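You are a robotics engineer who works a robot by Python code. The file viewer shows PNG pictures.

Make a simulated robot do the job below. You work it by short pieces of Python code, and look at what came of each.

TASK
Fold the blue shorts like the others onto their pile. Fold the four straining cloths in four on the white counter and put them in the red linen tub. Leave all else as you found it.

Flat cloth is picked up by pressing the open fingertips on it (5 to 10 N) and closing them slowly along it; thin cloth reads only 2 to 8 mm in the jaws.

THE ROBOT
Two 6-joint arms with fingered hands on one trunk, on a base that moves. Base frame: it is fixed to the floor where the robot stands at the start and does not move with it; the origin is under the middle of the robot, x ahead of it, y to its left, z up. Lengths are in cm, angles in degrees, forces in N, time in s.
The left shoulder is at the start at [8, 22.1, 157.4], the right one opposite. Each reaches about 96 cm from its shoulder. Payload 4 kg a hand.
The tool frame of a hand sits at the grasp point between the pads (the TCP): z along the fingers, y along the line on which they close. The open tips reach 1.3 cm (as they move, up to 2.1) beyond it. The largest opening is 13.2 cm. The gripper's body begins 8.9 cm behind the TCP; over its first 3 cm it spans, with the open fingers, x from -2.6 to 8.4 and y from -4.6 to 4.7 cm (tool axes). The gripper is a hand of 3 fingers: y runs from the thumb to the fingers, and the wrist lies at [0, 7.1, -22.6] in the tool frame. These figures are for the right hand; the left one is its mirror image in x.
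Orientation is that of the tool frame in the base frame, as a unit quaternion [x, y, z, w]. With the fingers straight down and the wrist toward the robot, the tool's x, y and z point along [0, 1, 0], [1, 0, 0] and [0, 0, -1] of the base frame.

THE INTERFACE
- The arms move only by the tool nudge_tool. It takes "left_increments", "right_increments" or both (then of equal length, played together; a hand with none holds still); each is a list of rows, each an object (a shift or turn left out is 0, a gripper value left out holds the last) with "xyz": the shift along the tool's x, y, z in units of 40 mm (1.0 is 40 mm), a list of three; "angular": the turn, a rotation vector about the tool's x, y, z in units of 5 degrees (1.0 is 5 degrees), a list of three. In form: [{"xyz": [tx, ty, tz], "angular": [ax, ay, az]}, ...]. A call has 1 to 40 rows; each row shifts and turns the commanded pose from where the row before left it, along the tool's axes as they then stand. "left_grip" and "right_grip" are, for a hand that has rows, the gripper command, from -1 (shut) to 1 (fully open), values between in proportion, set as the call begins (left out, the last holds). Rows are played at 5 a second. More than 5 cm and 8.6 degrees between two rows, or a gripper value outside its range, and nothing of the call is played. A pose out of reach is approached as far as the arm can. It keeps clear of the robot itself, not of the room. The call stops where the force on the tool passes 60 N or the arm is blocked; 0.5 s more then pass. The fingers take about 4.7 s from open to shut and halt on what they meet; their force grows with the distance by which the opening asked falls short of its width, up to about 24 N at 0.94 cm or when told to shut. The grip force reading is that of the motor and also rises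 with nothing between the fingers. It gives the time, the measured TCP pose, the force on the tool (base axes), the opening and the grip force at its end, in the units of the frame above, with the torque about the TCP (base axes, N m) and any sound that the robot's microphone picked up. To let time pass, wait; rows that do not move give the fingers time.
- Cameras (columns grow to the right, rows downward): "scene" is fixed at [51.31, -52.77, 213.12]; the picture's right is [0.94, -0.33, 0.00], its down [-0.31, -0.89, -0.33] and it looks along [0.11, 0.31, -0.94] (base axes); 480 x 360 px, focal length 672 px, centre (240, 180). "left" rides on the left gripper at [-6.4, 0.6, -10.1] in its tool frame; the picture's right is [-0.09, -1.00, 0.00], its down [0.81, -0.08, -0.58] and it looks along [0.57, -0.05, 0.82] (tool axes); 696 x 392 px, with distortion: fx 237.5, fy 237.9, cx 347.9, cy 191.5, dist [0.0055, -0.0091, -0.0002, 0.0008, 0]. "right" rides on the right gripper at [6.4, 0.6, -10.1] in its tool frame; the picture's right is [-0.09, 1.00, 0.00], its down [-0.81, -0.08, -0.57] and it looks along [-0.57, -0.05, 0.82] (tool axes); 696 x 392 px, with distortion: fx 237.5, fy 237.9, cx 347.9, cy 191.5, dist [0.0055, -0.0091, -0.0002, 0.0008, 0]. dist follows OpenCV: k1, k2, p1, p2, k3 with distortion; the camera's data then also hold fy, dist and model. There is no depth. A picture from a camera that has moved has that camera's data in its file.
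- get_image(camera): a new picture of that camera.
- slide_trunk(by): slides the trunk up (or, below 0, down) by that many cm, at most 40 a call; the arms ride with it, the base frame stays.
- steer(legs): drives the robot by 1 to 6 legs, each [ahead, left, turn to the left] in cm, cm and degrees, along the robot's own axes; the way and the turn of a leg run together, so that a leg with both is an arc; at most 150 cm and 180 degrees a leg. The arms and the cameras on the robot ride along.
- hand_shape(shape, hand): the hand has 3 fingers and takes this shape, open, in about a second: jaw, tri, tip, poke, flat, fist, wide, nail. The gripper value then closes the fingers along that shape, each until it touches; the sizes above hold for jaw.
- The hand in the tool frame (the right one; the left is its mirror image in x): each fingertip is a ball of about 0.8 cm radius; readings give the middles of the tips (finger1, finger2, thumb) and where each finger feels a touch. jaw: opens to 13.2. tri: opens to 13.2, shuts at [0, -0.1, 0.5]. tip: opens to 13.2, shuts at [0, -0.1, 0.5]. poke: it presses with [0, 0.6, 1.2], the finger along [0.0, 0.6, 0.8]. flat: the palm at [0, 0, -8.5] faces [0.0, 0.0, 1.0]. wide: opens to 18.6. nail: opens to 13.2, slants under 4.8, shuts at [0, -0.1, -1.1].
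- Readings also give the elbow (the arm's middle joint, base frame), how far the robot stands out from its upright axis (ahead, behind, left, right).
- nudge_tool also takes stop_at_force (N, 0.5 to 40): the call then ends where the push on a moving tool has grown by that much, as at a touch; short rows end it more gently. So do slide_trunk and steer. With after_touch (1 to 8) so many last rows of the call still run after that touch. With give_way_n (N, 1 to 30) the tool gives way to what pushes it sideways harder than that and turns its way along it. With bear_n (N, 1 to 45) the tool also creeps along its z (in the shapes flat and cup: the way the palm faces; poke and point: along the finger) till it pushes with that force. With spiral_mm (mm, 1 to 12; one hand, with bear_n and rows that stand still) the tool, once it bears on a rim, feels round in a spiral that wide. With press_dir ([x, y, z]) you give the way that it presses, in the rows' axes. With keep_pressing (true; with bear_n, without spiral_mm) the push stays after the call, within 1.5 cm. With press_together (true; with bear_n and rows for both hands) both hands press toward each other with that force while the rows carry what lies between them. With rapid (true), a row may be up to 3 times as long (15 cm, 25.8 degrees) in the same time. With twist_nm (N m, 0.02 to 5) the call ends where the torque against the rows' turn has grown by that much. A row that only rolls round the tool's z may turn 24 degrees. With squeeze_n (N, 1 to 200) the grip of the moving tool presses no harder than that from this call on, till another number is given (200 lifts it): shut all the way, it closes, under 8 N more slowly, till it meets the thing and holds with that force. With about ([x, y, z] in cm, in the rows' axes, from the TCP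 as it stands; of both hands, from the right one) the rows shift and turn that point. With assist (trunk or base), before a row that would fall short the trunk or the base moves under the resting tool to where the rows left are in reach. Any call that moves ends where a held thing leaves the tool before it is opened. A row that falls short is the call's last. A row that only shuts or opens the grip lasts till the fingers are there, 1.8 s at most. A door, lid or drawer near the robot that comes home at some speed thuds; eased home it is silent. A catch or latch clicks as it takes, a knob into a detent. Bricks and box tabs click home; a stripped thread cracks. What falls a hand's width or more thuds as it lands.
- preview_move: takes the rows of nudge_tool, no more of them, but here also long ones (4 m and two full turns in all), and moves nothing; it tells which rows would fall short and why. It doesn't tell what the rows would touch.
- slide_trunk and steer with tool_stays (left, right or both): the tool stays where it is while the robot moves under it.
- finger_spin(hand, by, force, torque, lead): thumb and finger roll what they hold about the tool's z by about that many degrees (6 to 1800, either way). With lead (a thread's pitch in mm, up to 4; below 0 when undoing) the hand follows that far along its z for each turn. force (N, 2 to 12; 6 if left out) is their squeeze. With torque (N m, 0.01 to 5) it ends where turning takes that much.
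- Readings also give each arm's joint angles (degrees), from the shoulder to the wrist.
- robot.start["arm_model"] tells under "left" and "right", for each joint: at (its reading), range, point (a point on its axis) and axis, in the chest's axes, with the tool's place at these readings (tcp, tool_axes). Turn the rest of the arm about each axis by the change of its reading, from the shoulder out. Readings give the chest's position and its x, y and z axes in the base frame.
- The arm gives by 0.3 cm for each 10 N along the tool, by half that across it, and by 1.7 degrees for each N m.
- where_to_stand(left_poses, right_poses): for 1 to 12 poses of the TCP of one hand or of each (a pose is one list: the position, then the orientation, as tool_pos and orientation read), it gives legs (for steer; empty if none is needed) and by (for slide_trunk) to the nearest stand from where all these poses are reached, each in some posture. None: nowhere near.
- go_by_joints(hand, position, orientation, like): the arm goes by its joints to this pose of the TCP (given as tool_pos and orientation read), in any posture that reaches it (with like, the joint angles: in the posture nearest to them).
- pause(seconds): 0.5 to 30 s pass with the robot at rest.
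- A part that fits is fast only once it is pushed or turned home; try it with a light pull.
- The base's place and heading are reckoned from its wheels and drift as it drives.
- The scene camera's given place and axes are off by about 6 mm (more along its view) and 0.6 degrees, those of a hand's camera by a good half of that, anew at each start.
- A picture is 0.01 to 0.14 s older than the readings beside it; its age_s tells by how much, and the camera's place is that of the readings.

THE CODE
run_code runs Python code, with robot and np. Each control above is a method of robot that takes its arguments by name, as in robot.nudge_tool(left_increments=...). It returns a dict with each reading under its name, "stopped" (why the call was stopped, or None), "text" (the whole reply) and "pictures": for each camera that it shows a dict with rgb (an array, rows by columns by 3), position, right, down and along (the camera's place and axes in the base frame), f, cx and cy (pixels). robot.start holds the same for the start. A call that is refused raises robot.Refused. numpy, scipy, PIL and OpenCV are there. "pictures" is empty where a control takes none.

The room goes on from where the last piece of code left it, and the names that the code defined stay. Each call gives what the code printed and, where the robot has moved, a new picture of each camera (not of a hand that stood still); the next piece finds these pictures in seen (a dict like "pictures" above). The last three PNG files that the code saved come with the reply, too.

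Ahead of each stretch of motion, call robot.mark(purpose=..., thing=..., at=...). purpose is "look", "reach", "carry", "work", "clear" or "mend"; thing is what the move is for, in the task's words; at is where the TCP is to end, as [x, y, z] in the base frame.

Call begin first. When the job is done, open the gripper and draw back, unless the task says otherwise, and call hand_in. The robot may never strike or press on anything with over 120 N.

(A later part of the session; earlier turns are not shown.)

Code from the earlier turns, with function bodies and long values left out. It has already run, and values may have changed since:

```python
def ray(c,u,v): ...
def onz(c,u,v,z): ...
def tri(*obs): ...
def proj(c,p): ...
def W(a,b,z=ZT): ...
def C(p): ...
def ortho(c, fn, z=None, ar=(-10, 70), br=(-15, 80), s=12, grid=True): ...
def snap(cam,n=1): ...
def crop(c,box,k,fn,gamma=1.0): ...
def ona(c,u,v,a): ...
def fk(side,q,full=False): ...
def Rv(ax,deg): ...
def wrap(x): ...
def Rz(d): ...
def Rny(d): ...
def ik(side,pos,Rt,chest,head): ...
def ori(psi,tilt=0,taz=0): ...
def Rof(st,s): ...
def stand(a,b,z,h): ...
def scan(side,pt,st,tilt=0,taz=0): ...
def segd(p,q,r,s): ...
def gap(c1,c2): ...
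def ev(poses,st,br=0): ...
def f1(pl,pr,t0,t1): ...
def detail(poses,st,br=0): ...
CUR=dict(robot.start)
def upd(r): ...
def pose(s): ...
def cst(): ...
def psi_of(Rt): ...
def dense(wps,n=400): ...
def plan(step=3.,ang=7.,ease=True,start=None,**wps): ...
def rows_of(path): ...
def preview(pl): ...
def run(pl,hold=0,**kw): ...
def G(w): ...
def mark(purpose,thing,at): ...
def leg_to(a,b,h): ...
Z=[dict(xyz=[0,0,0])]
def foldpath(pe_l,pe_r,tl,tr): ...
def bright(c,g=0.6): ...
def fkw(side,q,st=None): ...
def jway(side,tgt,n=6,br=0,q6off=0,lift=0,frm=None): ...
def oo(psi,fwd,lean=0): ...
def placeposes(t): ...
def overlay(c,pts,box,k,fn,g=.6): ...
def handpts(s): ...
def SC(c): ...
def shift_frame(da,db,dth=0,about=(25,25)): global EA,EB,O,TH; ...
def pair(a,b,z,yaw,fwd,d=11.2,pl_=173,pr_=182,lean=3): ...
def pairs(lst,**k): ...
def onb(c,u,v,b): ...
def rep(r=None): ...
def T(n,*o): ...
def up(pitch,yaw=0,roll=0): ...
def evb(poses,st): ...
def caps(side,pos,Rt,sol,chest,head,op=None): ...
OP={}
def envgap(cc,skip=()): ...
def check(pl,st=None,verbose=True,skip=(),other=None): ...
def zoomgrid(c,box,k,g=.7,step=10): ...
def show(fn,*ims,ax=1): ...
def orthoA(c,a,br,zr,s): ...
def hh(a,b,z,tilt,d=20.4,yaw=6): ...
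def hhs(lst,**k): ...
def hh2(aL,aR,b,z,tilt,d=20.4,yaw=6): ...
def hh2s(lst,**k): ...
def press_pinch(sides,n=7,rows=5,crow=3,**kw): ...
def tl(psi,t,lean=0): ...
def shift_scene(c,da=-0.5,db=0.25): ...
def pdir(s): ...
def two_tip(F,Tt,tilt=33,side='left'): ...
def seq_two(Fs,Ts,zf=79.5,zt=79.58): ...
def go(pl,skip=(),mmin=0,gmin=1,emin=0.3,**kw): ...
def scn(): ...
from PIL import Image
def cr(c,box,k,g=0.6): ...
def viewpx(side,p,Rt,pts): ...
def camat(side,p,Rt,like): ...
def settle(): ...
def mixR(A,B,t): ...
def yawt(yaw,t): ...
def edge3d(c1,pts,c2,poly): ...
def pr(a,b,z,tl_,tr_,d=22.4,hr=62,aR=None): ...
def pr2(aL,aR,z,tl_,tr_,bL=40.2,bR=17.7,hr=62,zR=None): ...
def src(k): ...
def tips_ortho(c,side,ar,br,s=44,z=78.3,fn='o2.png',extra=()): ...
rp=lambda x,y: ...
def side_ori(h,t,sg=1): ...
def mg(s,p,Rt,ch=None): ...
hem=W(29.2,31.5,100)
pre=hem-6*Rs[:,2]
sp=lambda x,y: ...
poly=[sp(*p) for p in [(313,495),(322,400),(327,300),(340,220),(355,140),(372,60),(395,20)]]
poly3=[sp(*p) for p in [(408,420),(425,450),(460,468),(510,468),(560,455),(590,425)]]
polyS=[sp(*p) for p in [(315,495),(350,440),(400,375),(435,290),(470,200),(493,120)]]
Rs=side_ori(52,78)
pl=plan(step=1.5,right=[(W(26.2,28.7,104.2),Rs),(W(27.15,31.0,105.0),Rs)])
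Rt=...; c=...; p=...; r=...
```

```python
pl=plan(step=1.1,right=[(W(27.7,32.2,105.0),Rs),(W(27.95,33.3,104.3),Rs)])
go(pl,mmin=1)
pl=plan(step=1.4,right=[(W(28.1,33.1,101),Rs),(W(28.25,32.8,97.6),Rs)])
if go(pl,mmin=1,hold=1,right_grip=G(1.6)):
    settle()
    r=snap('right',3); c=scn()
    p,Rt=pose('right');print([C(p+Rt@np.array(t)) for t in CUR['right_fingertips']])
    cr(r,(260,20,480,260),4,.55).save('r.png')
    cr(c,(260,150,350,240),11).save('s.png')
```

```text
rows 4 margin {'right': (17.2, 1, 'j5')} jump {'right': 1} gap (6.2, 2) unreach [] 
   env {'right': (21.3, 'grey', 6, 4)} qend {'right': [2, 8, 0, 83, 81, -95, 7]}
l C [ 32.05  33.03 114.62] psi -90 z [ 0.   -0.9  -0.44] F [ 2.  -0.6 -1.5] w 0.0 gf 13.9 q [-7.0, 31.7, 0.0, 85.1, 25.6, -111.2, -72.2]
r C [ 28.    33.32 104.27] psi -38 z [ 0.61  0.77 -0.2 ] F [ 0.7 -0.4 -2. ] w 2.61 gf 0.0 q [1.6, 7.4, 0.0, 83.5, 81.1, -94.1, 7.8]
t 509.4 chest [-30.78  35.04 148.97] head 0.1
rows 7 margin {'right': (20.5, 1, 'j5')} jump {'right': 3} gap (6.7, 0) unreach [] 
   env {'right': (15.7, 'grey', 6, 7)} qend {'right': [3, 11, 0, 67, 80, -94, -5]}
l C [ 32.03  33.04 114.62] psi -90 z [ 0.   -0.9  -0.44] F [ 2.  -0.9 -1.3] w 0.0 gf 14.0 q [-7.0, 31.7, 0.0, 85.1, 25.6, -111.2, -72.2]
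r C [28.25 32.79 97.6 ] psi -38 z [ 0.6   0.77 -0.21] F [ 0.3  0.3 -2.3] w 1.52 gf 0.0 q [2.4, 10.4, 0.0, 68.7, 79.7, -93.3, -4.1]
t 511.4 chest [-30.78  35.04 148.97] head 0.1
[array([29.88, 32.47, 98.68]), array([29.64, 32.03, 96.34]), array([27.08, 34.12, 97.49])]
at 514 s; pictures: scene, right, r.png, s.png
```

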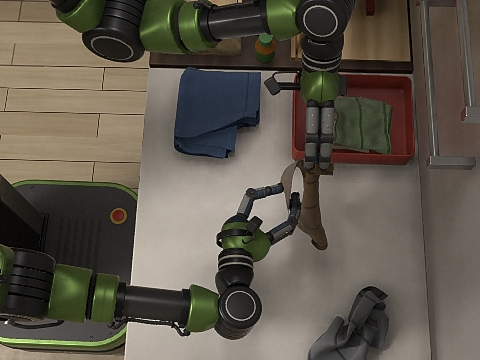

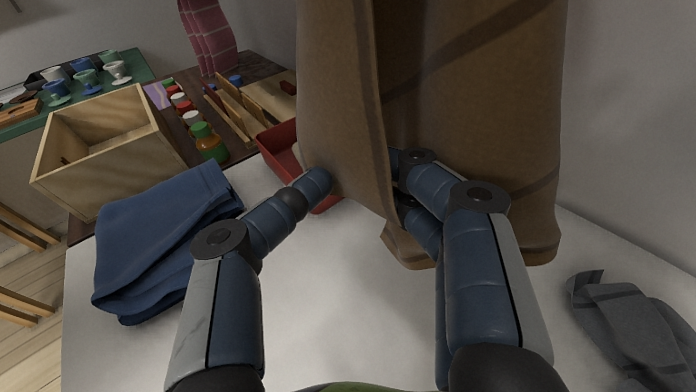

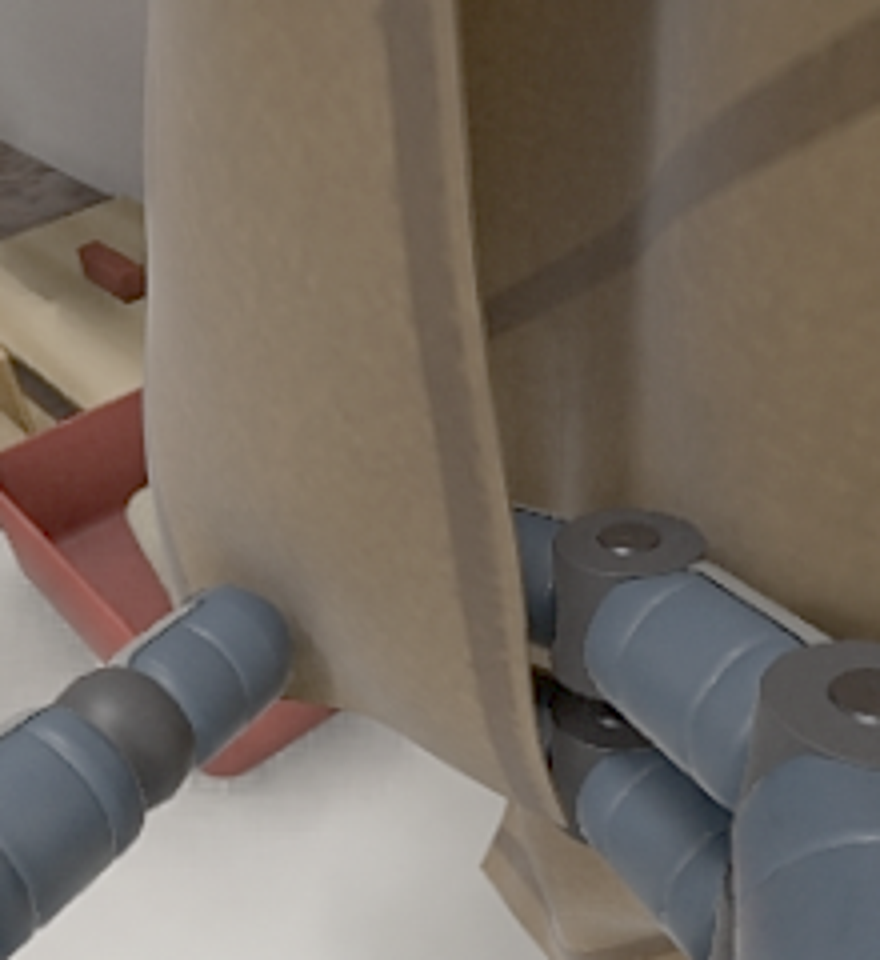

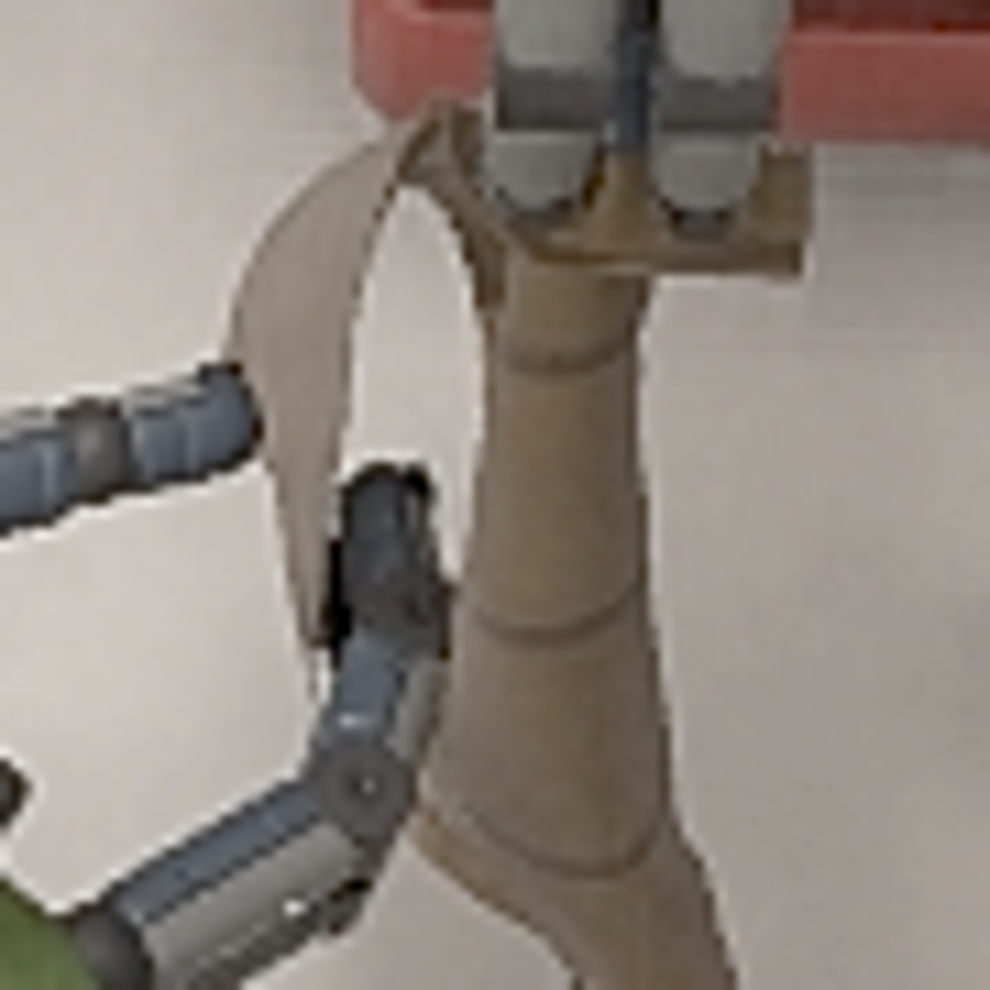

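```python
T('corner',(r,401,226),(c,288.4,208.6))
pl=plan(step=.5,right=[(W(28.55,31.75,97.55),Rs)])
go(pl,mmin=1)
r0=upd(robot.nudge_tool(right_increments=Z*2,right_grip=-1,squeeze_n=14));rep(r0)
print(r0['right_fingertips']);OP['right']=0.3
r=snap('right',3); c=scn()
cr(r,(260,20,480,260),4,.55).save('r.png')
cr(c,(260,150,350,240),11).save('s.png')
```

```text
corner [28.98 30.39 96.27] [0.56, 0.56]
rows 4 margin {'right': (20.2, 4, 'j5')} jump {'right': 0} gap (10.7, 0) unreach [] 
   env {'right': (15.1, 'grey', 6, 4)} qend {'right': [4, 11, 0, 66, 80, -95, -5]}
l C [ 32.04  33.03 114.62] psi -90 z [ 0.   -0.9  -0.44] F [ 2.  -0.8 -1.5] w 0.0 gf 14.2 q [-7.0, 31.7, 0.0, 85.1, 25.6, -111.2, -72.2]
r C [28.56 31.76 97.53] psi -38 z [ 0.6   0.77 -0.2 ] F [ 0.6  0.2 -2.4] w 1.52 gf 0.0 q [3.7, 11.1, 0.0, 67.2, 79.9, -94.7, -4.9]
t 517.4 chest [-30.77  35.03 148.97] head 0.1
l C [ 32.04  33.03 114.62] psi -90 z [ 0.   -0.9  -0.44] F [ 1.9 -0.8 -1.3] w 0.0 gf 14.4 q [-7.0, 31.7, 0.0, 85.1, 25.6, -111.2, -72.2]
r C [28.57 31.75 97.55] psi -38 z [ 0.6   0.77 -0.2 ] F [ 0.9 -0.1 -2.7] w 0.0 gf 13.7 q [3.8, 11.1, 0.0, 67.2, 79.9, -94.7, -4.9]
t 519.2 chest [-30.78  35.03 148.97] head 0.1
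[[1.21, 0.34, 0.57], [-1.23, 0.24, 0.59], [-0.03, -0.45, 0.36]]
at 520 s; pictures: scene, right, r.png, s.png
```

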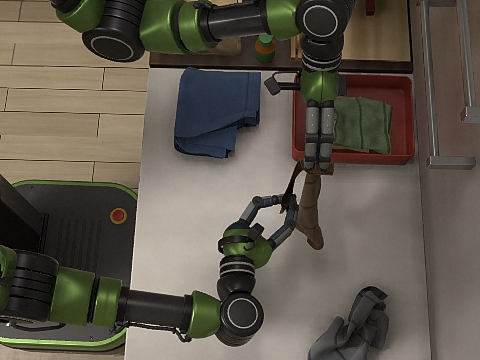

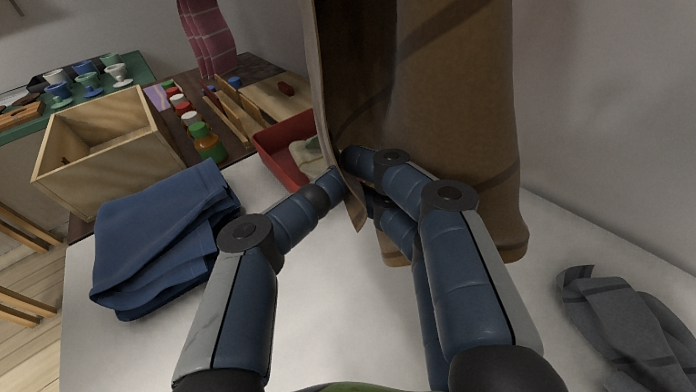

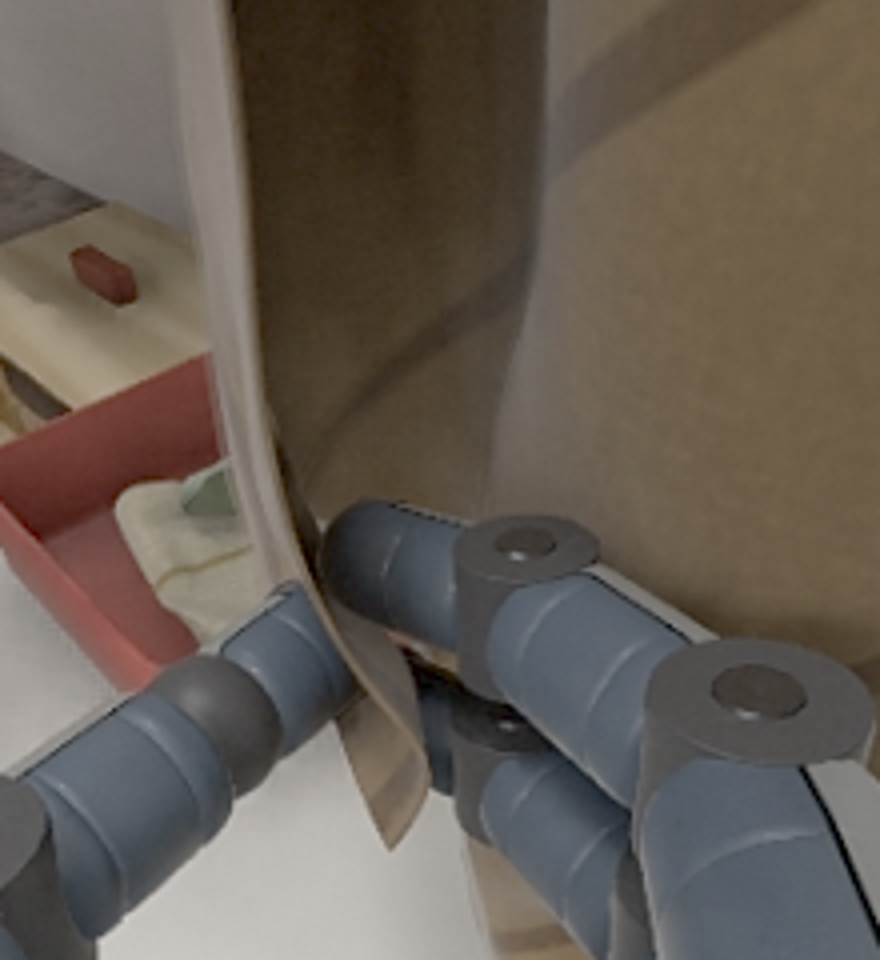

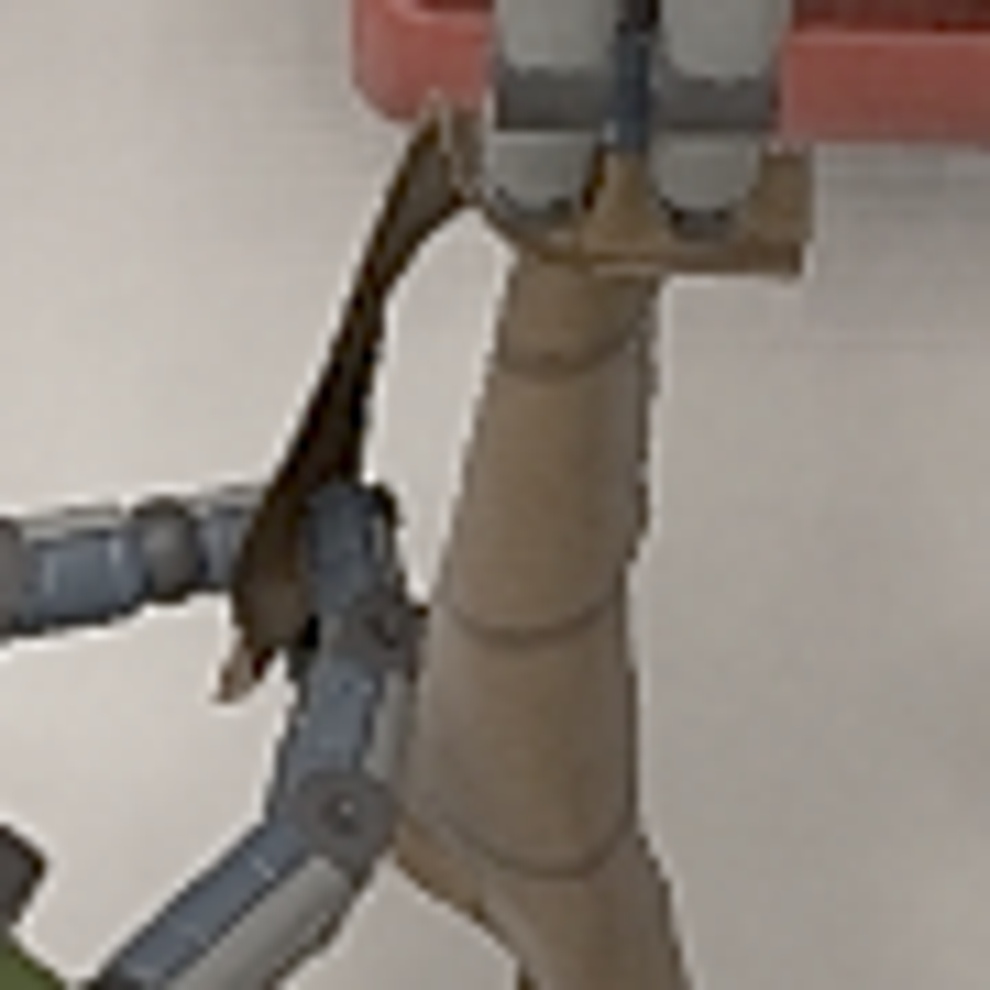

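```python
L1,R1=hh(23.5,29.3,116,78,d=20.0)
Rr0=pose('right')[1]
Lw=[(W(30,34.5,115),yawt(-62,69)),(W(26.7,37.3,115.5),yawt(-32,75)),L1]
Rw=[(W(26.5,25.5,100),mixR(Rr0,R1[1],.3)),(W(24.7,21,106.5),mixR(Rr0,R1[1],.65)),R1]
plx=plan(step=2.5,left=Lw,right=Rw)
print([round(float(np.linalg.norm(a[0]-b[0])),1) for a,b in zip(plx['left'],plx['right'])])
mark('work','brown straining cloth',R1[0])
if go(plx,mmin=2,hold=1):
    settle()
    r=snap('right',2); l=snap('left',2); c=scn()
    print(CUR['left_fingertips'],CUR['right_fingertips'])
    cr(c,(190,130,320,290),6).save('s.png')
    Image.fromarray(l['rgb']).resize((1392,784),Image.LANCZOS).save('l.png');Image.fromarray(r['rgb']).resize((1392,784),Image.LANCZOS).save('r.png')
```

```text
[17.5, 17.5, 17.5, 17.6, 17.7, 17.9, 18.0, 18.2, 18.4, 18.6, 18.8, 18.9, 19.2, 19.5, 19.8, 20.0]
rows 15 margin {'left': (5.3, 1, 'j5'), 'right': (10.1, 14, 'j1')} jump {'left': 7, 'right': 7} gap (4.5, 15) unreach [] 
   env {'left': (16.5, 'rail2', 2, 1), 'right': (15.6, 'grey', 6, 1)} qend {'left': [-31, -5, 0, 130, -14, -89, 21], 'right': [-8, -12, 0, 136, 0, -86, 3]}
l C [ 23.52  39.39 116.02] psi 0 z [ 0.97 -0.11 -0.2 ] F [-1.9  2.4 -1.6] w 0.0 gf 13.9 q [-30.2, -6.0, 0.0, 130.7, -13.7, -88.6, 20.5]
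r C [ 23.42  19.39 116.09] psi 1 z [ 0.97  0.1  -0.21] F [-0.6 -0.5 -1.7] w 0.0 gf 13.8 q [-9.4, -11.9, 0.0, 136.3, -1.4, -86.2, 3.5]
t 524.2 chest [-31.01  35.04 148.97] head 0.1
[[-1.16, 0.28, 0.47], [1.18, 0.4, 0.45], [0.07, -0.86, 0.29]] [[1.1, 0.34, 0.51], [-1.23, 0.24, 0.59], [-0.03, -0.45, 0.36]]
at 527 s; pictures: scene, right, left, s.png, l.png, r.png
```

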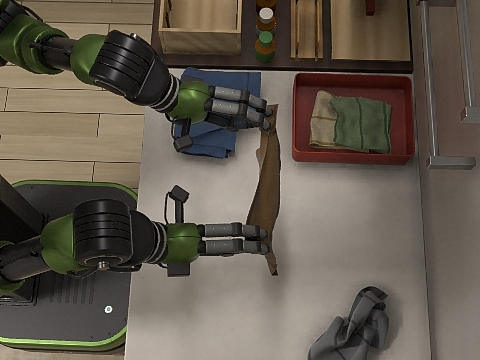

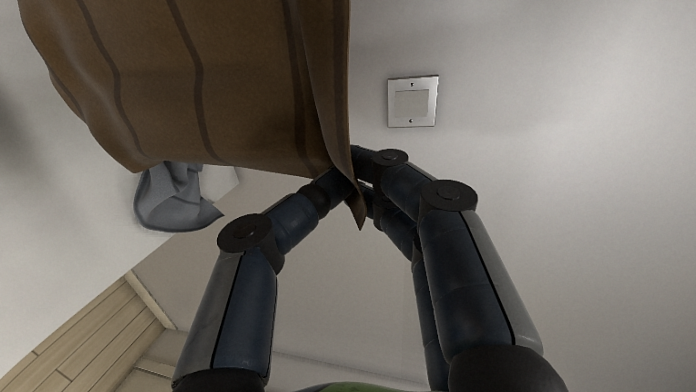

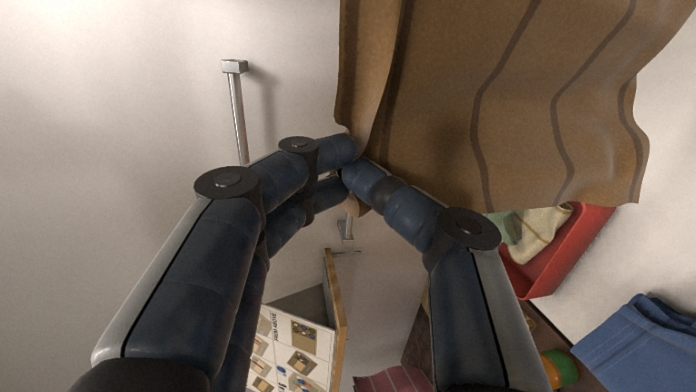

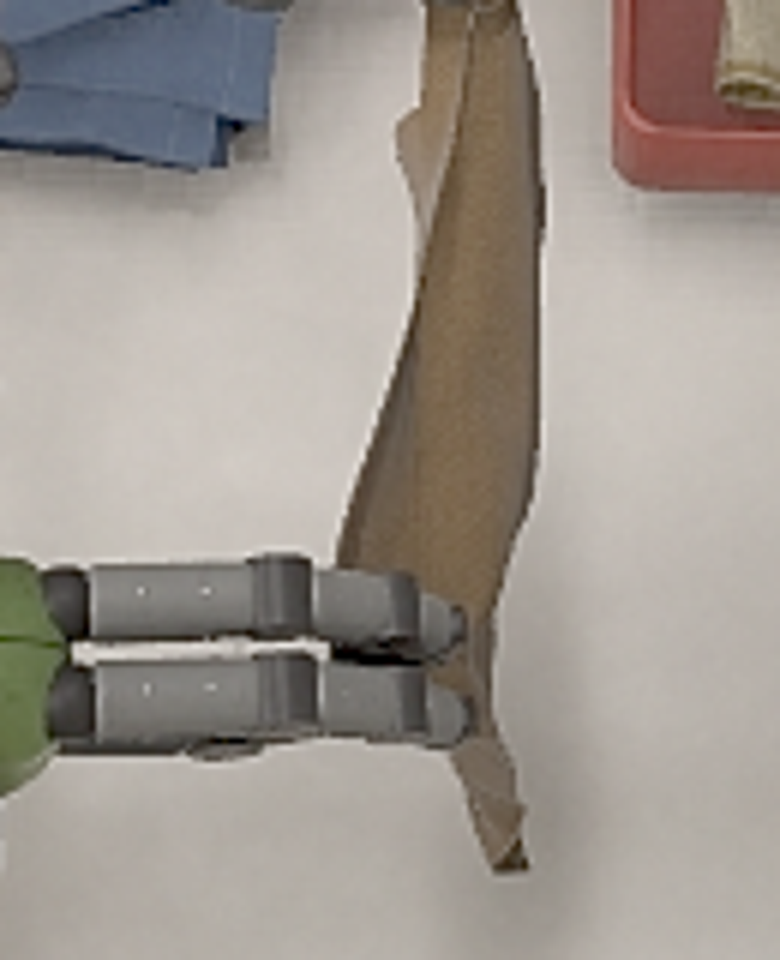

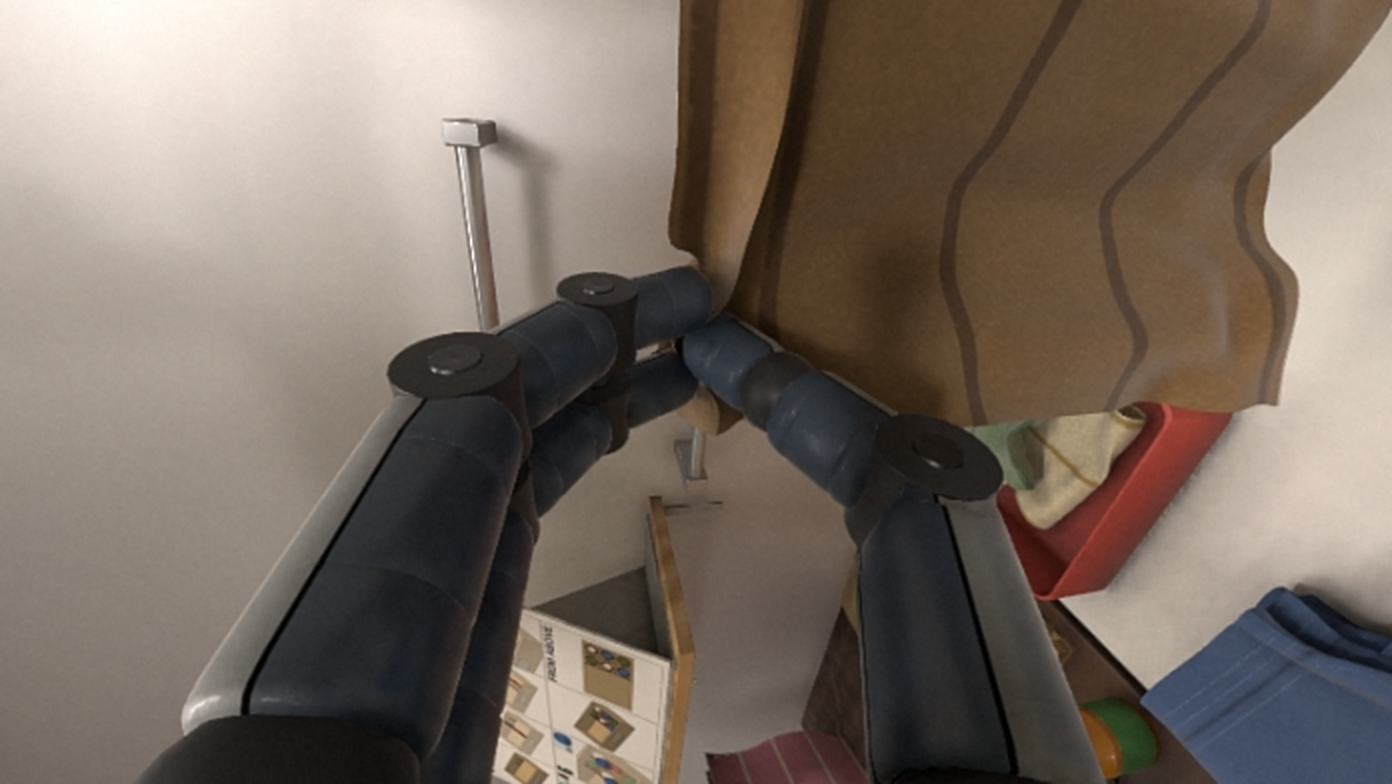

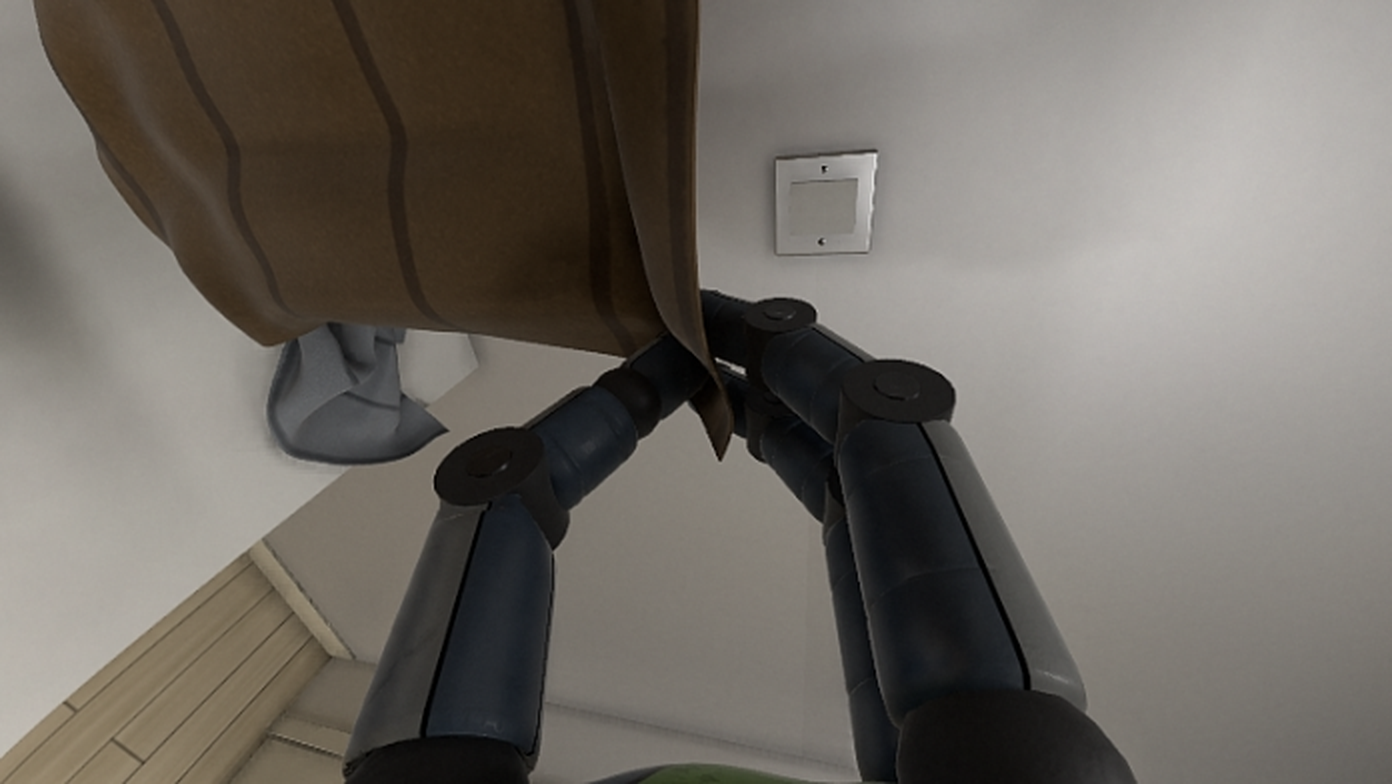

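```python
T('RB',(r,132,172),(c,275,274))
print([C(ona(l,639,203,a)) for a in (24.5,25.5,26.5)],[C(ona(r,132,172,a)) for a in (25,26,27)])
mark('work','brown straining cloth',W(23.5,29.3,103))
r0=upd(robot.slide_trunk(by=-13));rep(r0)
settle()
r=snap('right',2); l=snap('left',2); c=scn()
cr(c,(190,120,330,290),6).save('s.png')
Image.fromarray(l['rgb']).resize((1392,784),Image.LANCZOS).save('l.png');Image.fromarray(r['rgb']).resize((1392,784),Image.LANCZOS).save('r.png')
```

```text
RB [26.33 18.57 97.49] [0.14, 0.14]
[array([24.5 , 42.44, 89.66]), array([25.5 , 43.18, 87.09]), array([26.5 , 43.91, 84.51])] [array([25.  , 19.07, 99.48]), array([26.  , 18.59, 97.85]), array([27.  , 18.1 , 96.22])]
l C [ 23.52  39.4  103.12] psi 0 z [ 0.97 -0.11 -0.2 ] F [-2.2  2.6 -1.1] w 0.0 gf 14.1 q [-30.1, -6.0, 0.0, 130.8, -13.7, -88.7, 20.4]
r C [ 23.39  19.36 103.16] psi 1 z [ 0.97  0.1  -0.21] F [-0.3 -0.6 -1.3] w 0.0 gf 13.6 q [-9.3, -11.9, 0.0, 136.4, -1.3, -86.3, 3.4]
t 529.1 chest [-30.99  35.04 135.99] head 0.1
at 530 s; pictures: scene, right, left, s.png, l.png, r.png
```

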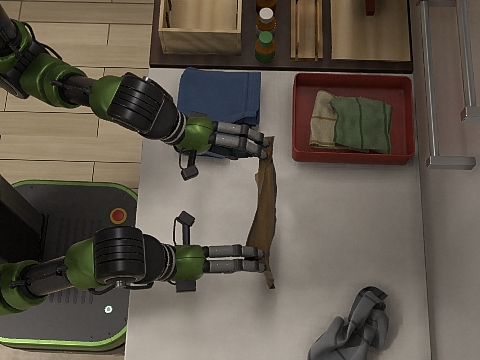

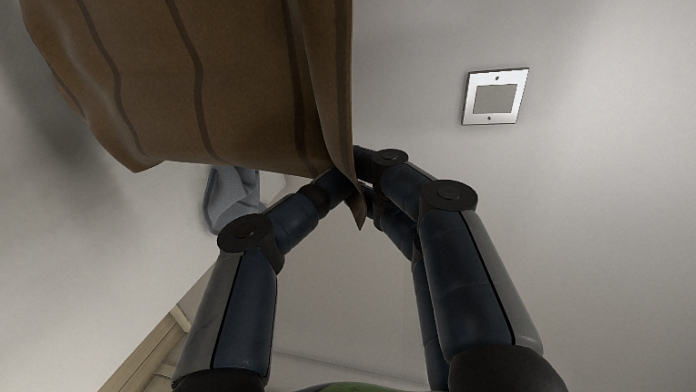

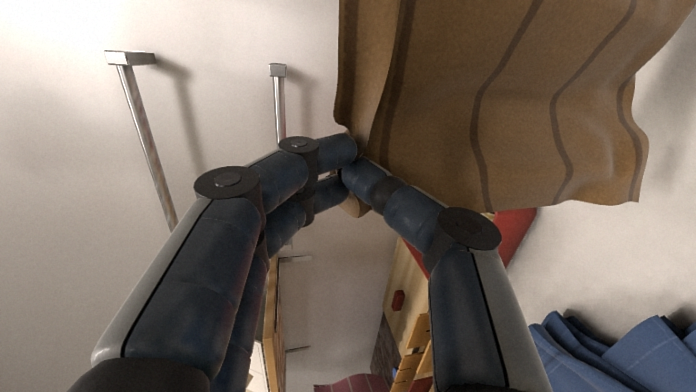

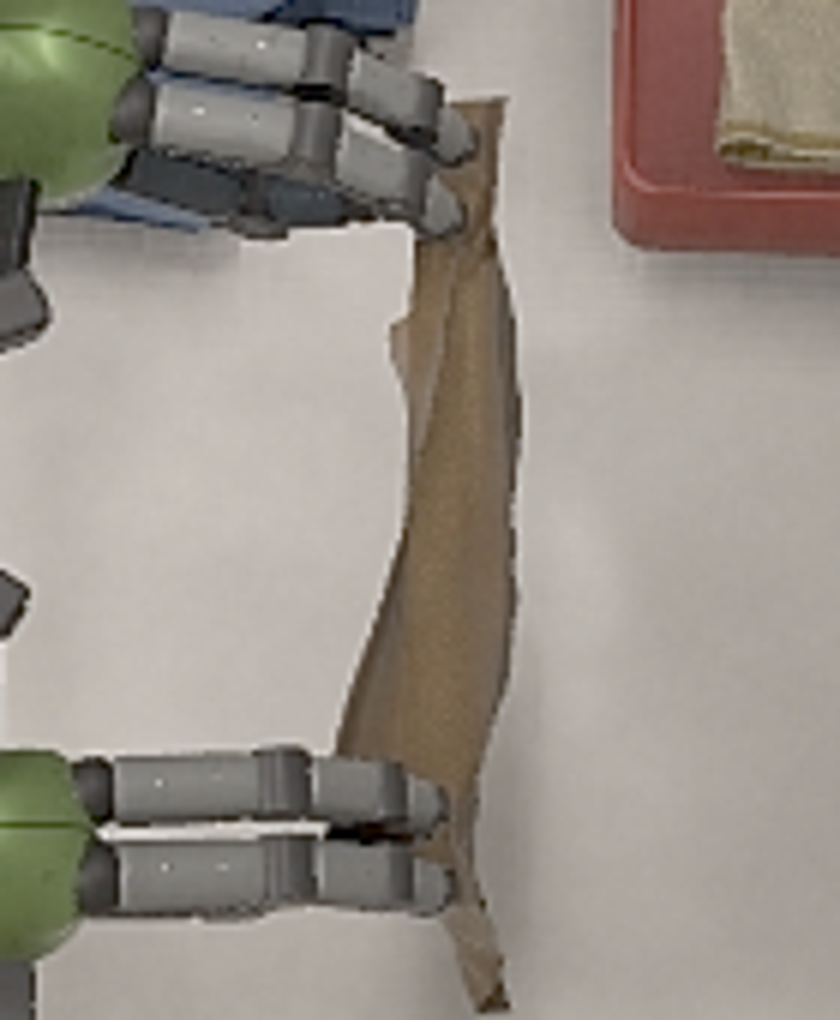

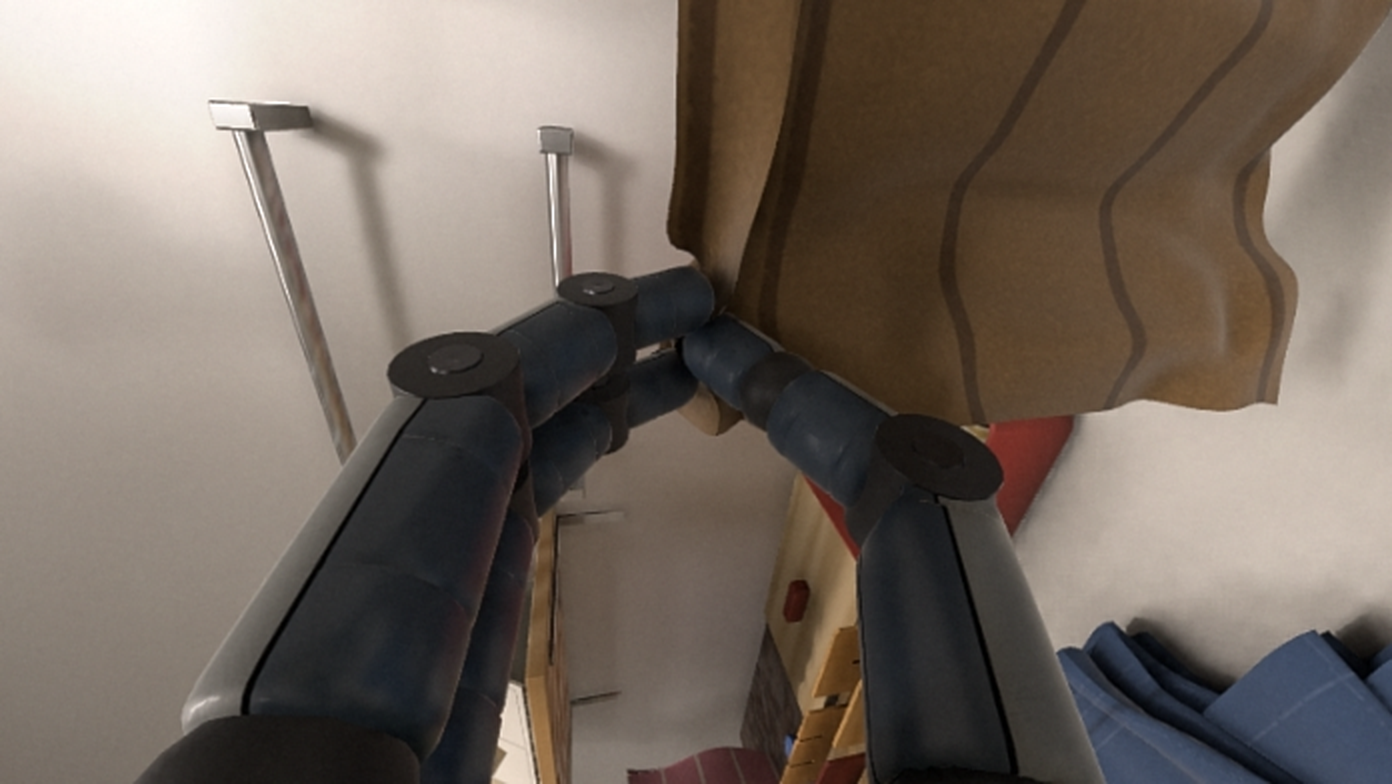

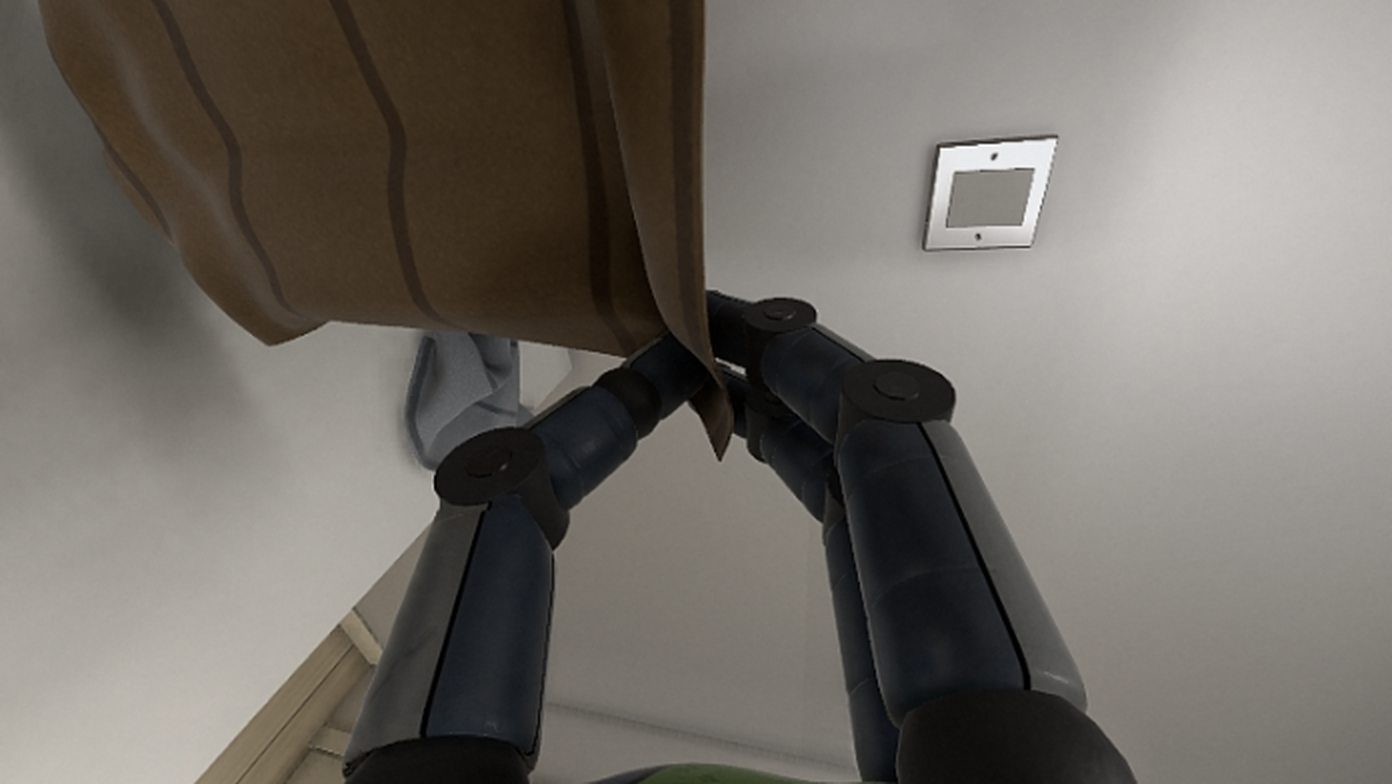

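```python
c=shift_scene(SC(snap('scene',8)),-0.6,0.35);r=snap('right',6)
cr(c,(240,235,290,300),16,.55).save('s.png')
cr(r,(10,20,230,200),5,.45).save('r.png')
for nm,uv in [('tip',(137,172)),('kink',(164,161)),('s4',(143,153)),('s3',(216,161)),('e1',(110,147)),('e2',(87,122)),('e3',(52,75))]:
    print(nm,[C(ona(r,*uv,a)) for a in (24,26,28)])
```

```text
tip [array([24.  , 19.54, 88.52]), array([26.  , 18.57, 85.34]), array([28.  , 17.6 , 82.16])]
kink [array([24.  , 20.32, 91.27]), array([26.  , 19.49, 88.59]), array([28.  , 18.66, 85.92])]
s4 [array([24.  , 20.86, 89.91]), array([26.  , 20.13, 86.99]), array([28.  , 19.4 , 84.06])]
s3 [array([24.  , 20.31, 95.11]), array([26.  , 19.48, 93.14]), array([28.  , 18.65, 91.17])]
e1 [array([24.  , 21.29, 87.4 ]), array([26.  , 20.65, 84.01]), array([28.  , 20.  , 80.63])]
e2 [array([24.  , 22.92, 86.67]), array([26.  , 22.58, 83.15]), array([28.  , 22.23, 79.63])]
e3 [array([24.  , 25.67, 85.98]), array([26.  , 25.83, 82.34]), array([28.  , 25.99, 78.69])]
at 530 s; pictures: s.png, r.png
```

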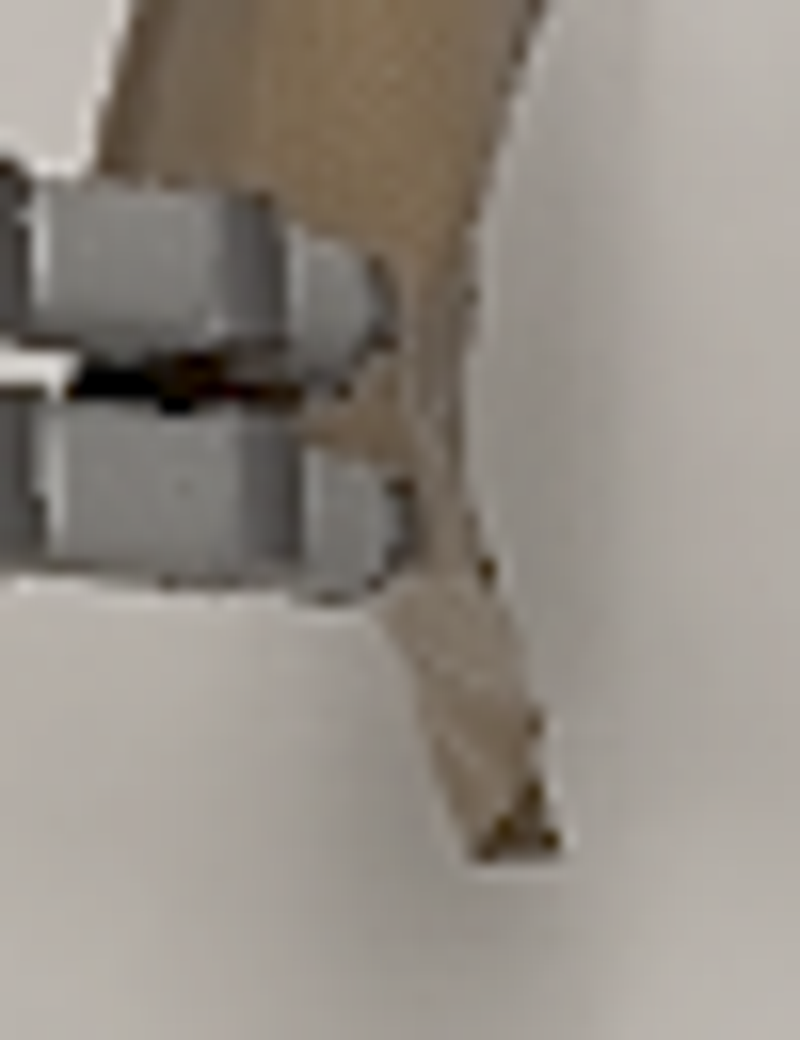

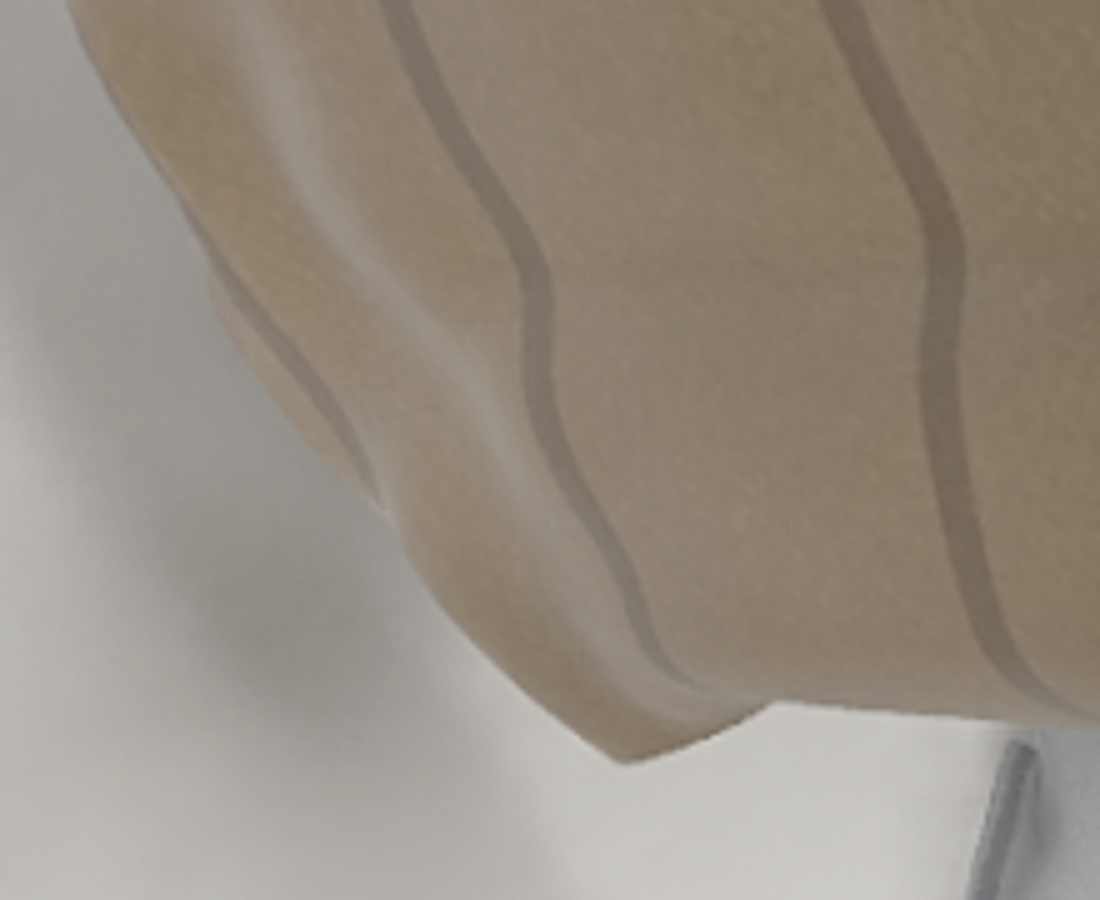

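```python
seq=[hh(22.6,29.3,101,78,d=20),hh(25,29.3,98.9,76,d=20),hh(28.5,29.3,95.9,73,d=20),hh(33,29.3,91.2,67,d=20),hh(36.8,29.3,87.3,62,d=20)]
ply=plan(step=2.0,left=[s[0] for s in seq],right=[s[1] for s in seq])
mark('work','brown straining cloth',W(36.8,29.3,87.3))
if go(ply,skip=('grey2',),mmin=2):
    settle()
    r=snap('right',2); l=snap('left',2); c=scn()
    ortho(c,'o.png',z=78.4,ar=(12,48),br=(8,52),s=22)
    Image.fromarray(l['rgb']).resize((1392,784),Image.LANCZOS).save('l.png')
    Image.fromarray(r['rgb']).resize((1392,784),Image.LANCZOS).save('r.png')
```

```text
rows 13 margin {'left': (14.2, 2, 'j1'), 'right': (7.4, 2, 'j1')} jump {'left': 4, 'right': 4} gap (4.5, 2) unreach [] 
   env {'left': (6.1, 'table', 8, 13), 'right': (1.7, 'grey', 9, 13)} qend {'left': [-20, 13, 0, 89, -3, -80, 15], 'right': [-5, 9, 0, 94, 3, -82, 0]}
l C [36.76 39.34 87.23] psi 0 z [ 0.88 -0.1  -0.47] F [-2.   2.5 -0.9] w 0.0 gf 14.4 q [-19.6, 12.2, 0.0, 90.7, -3.0, -80.5, 15.1]
r C [36.83 19.32 87.24] psi 0 z [ 0.88  0.1  -0.46] F [-0.5 -0.5 -1. ] w 0.0 gf 14.1 q [-5.6, 8.6, 0.0, 95.3, 2.3, -81.4, 0.9]
t 533.5 chest [-30.91  35.03 136.02] head 0.1
at 536 s; pictures: scene, right, left, o.png, l.png, r.png
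```

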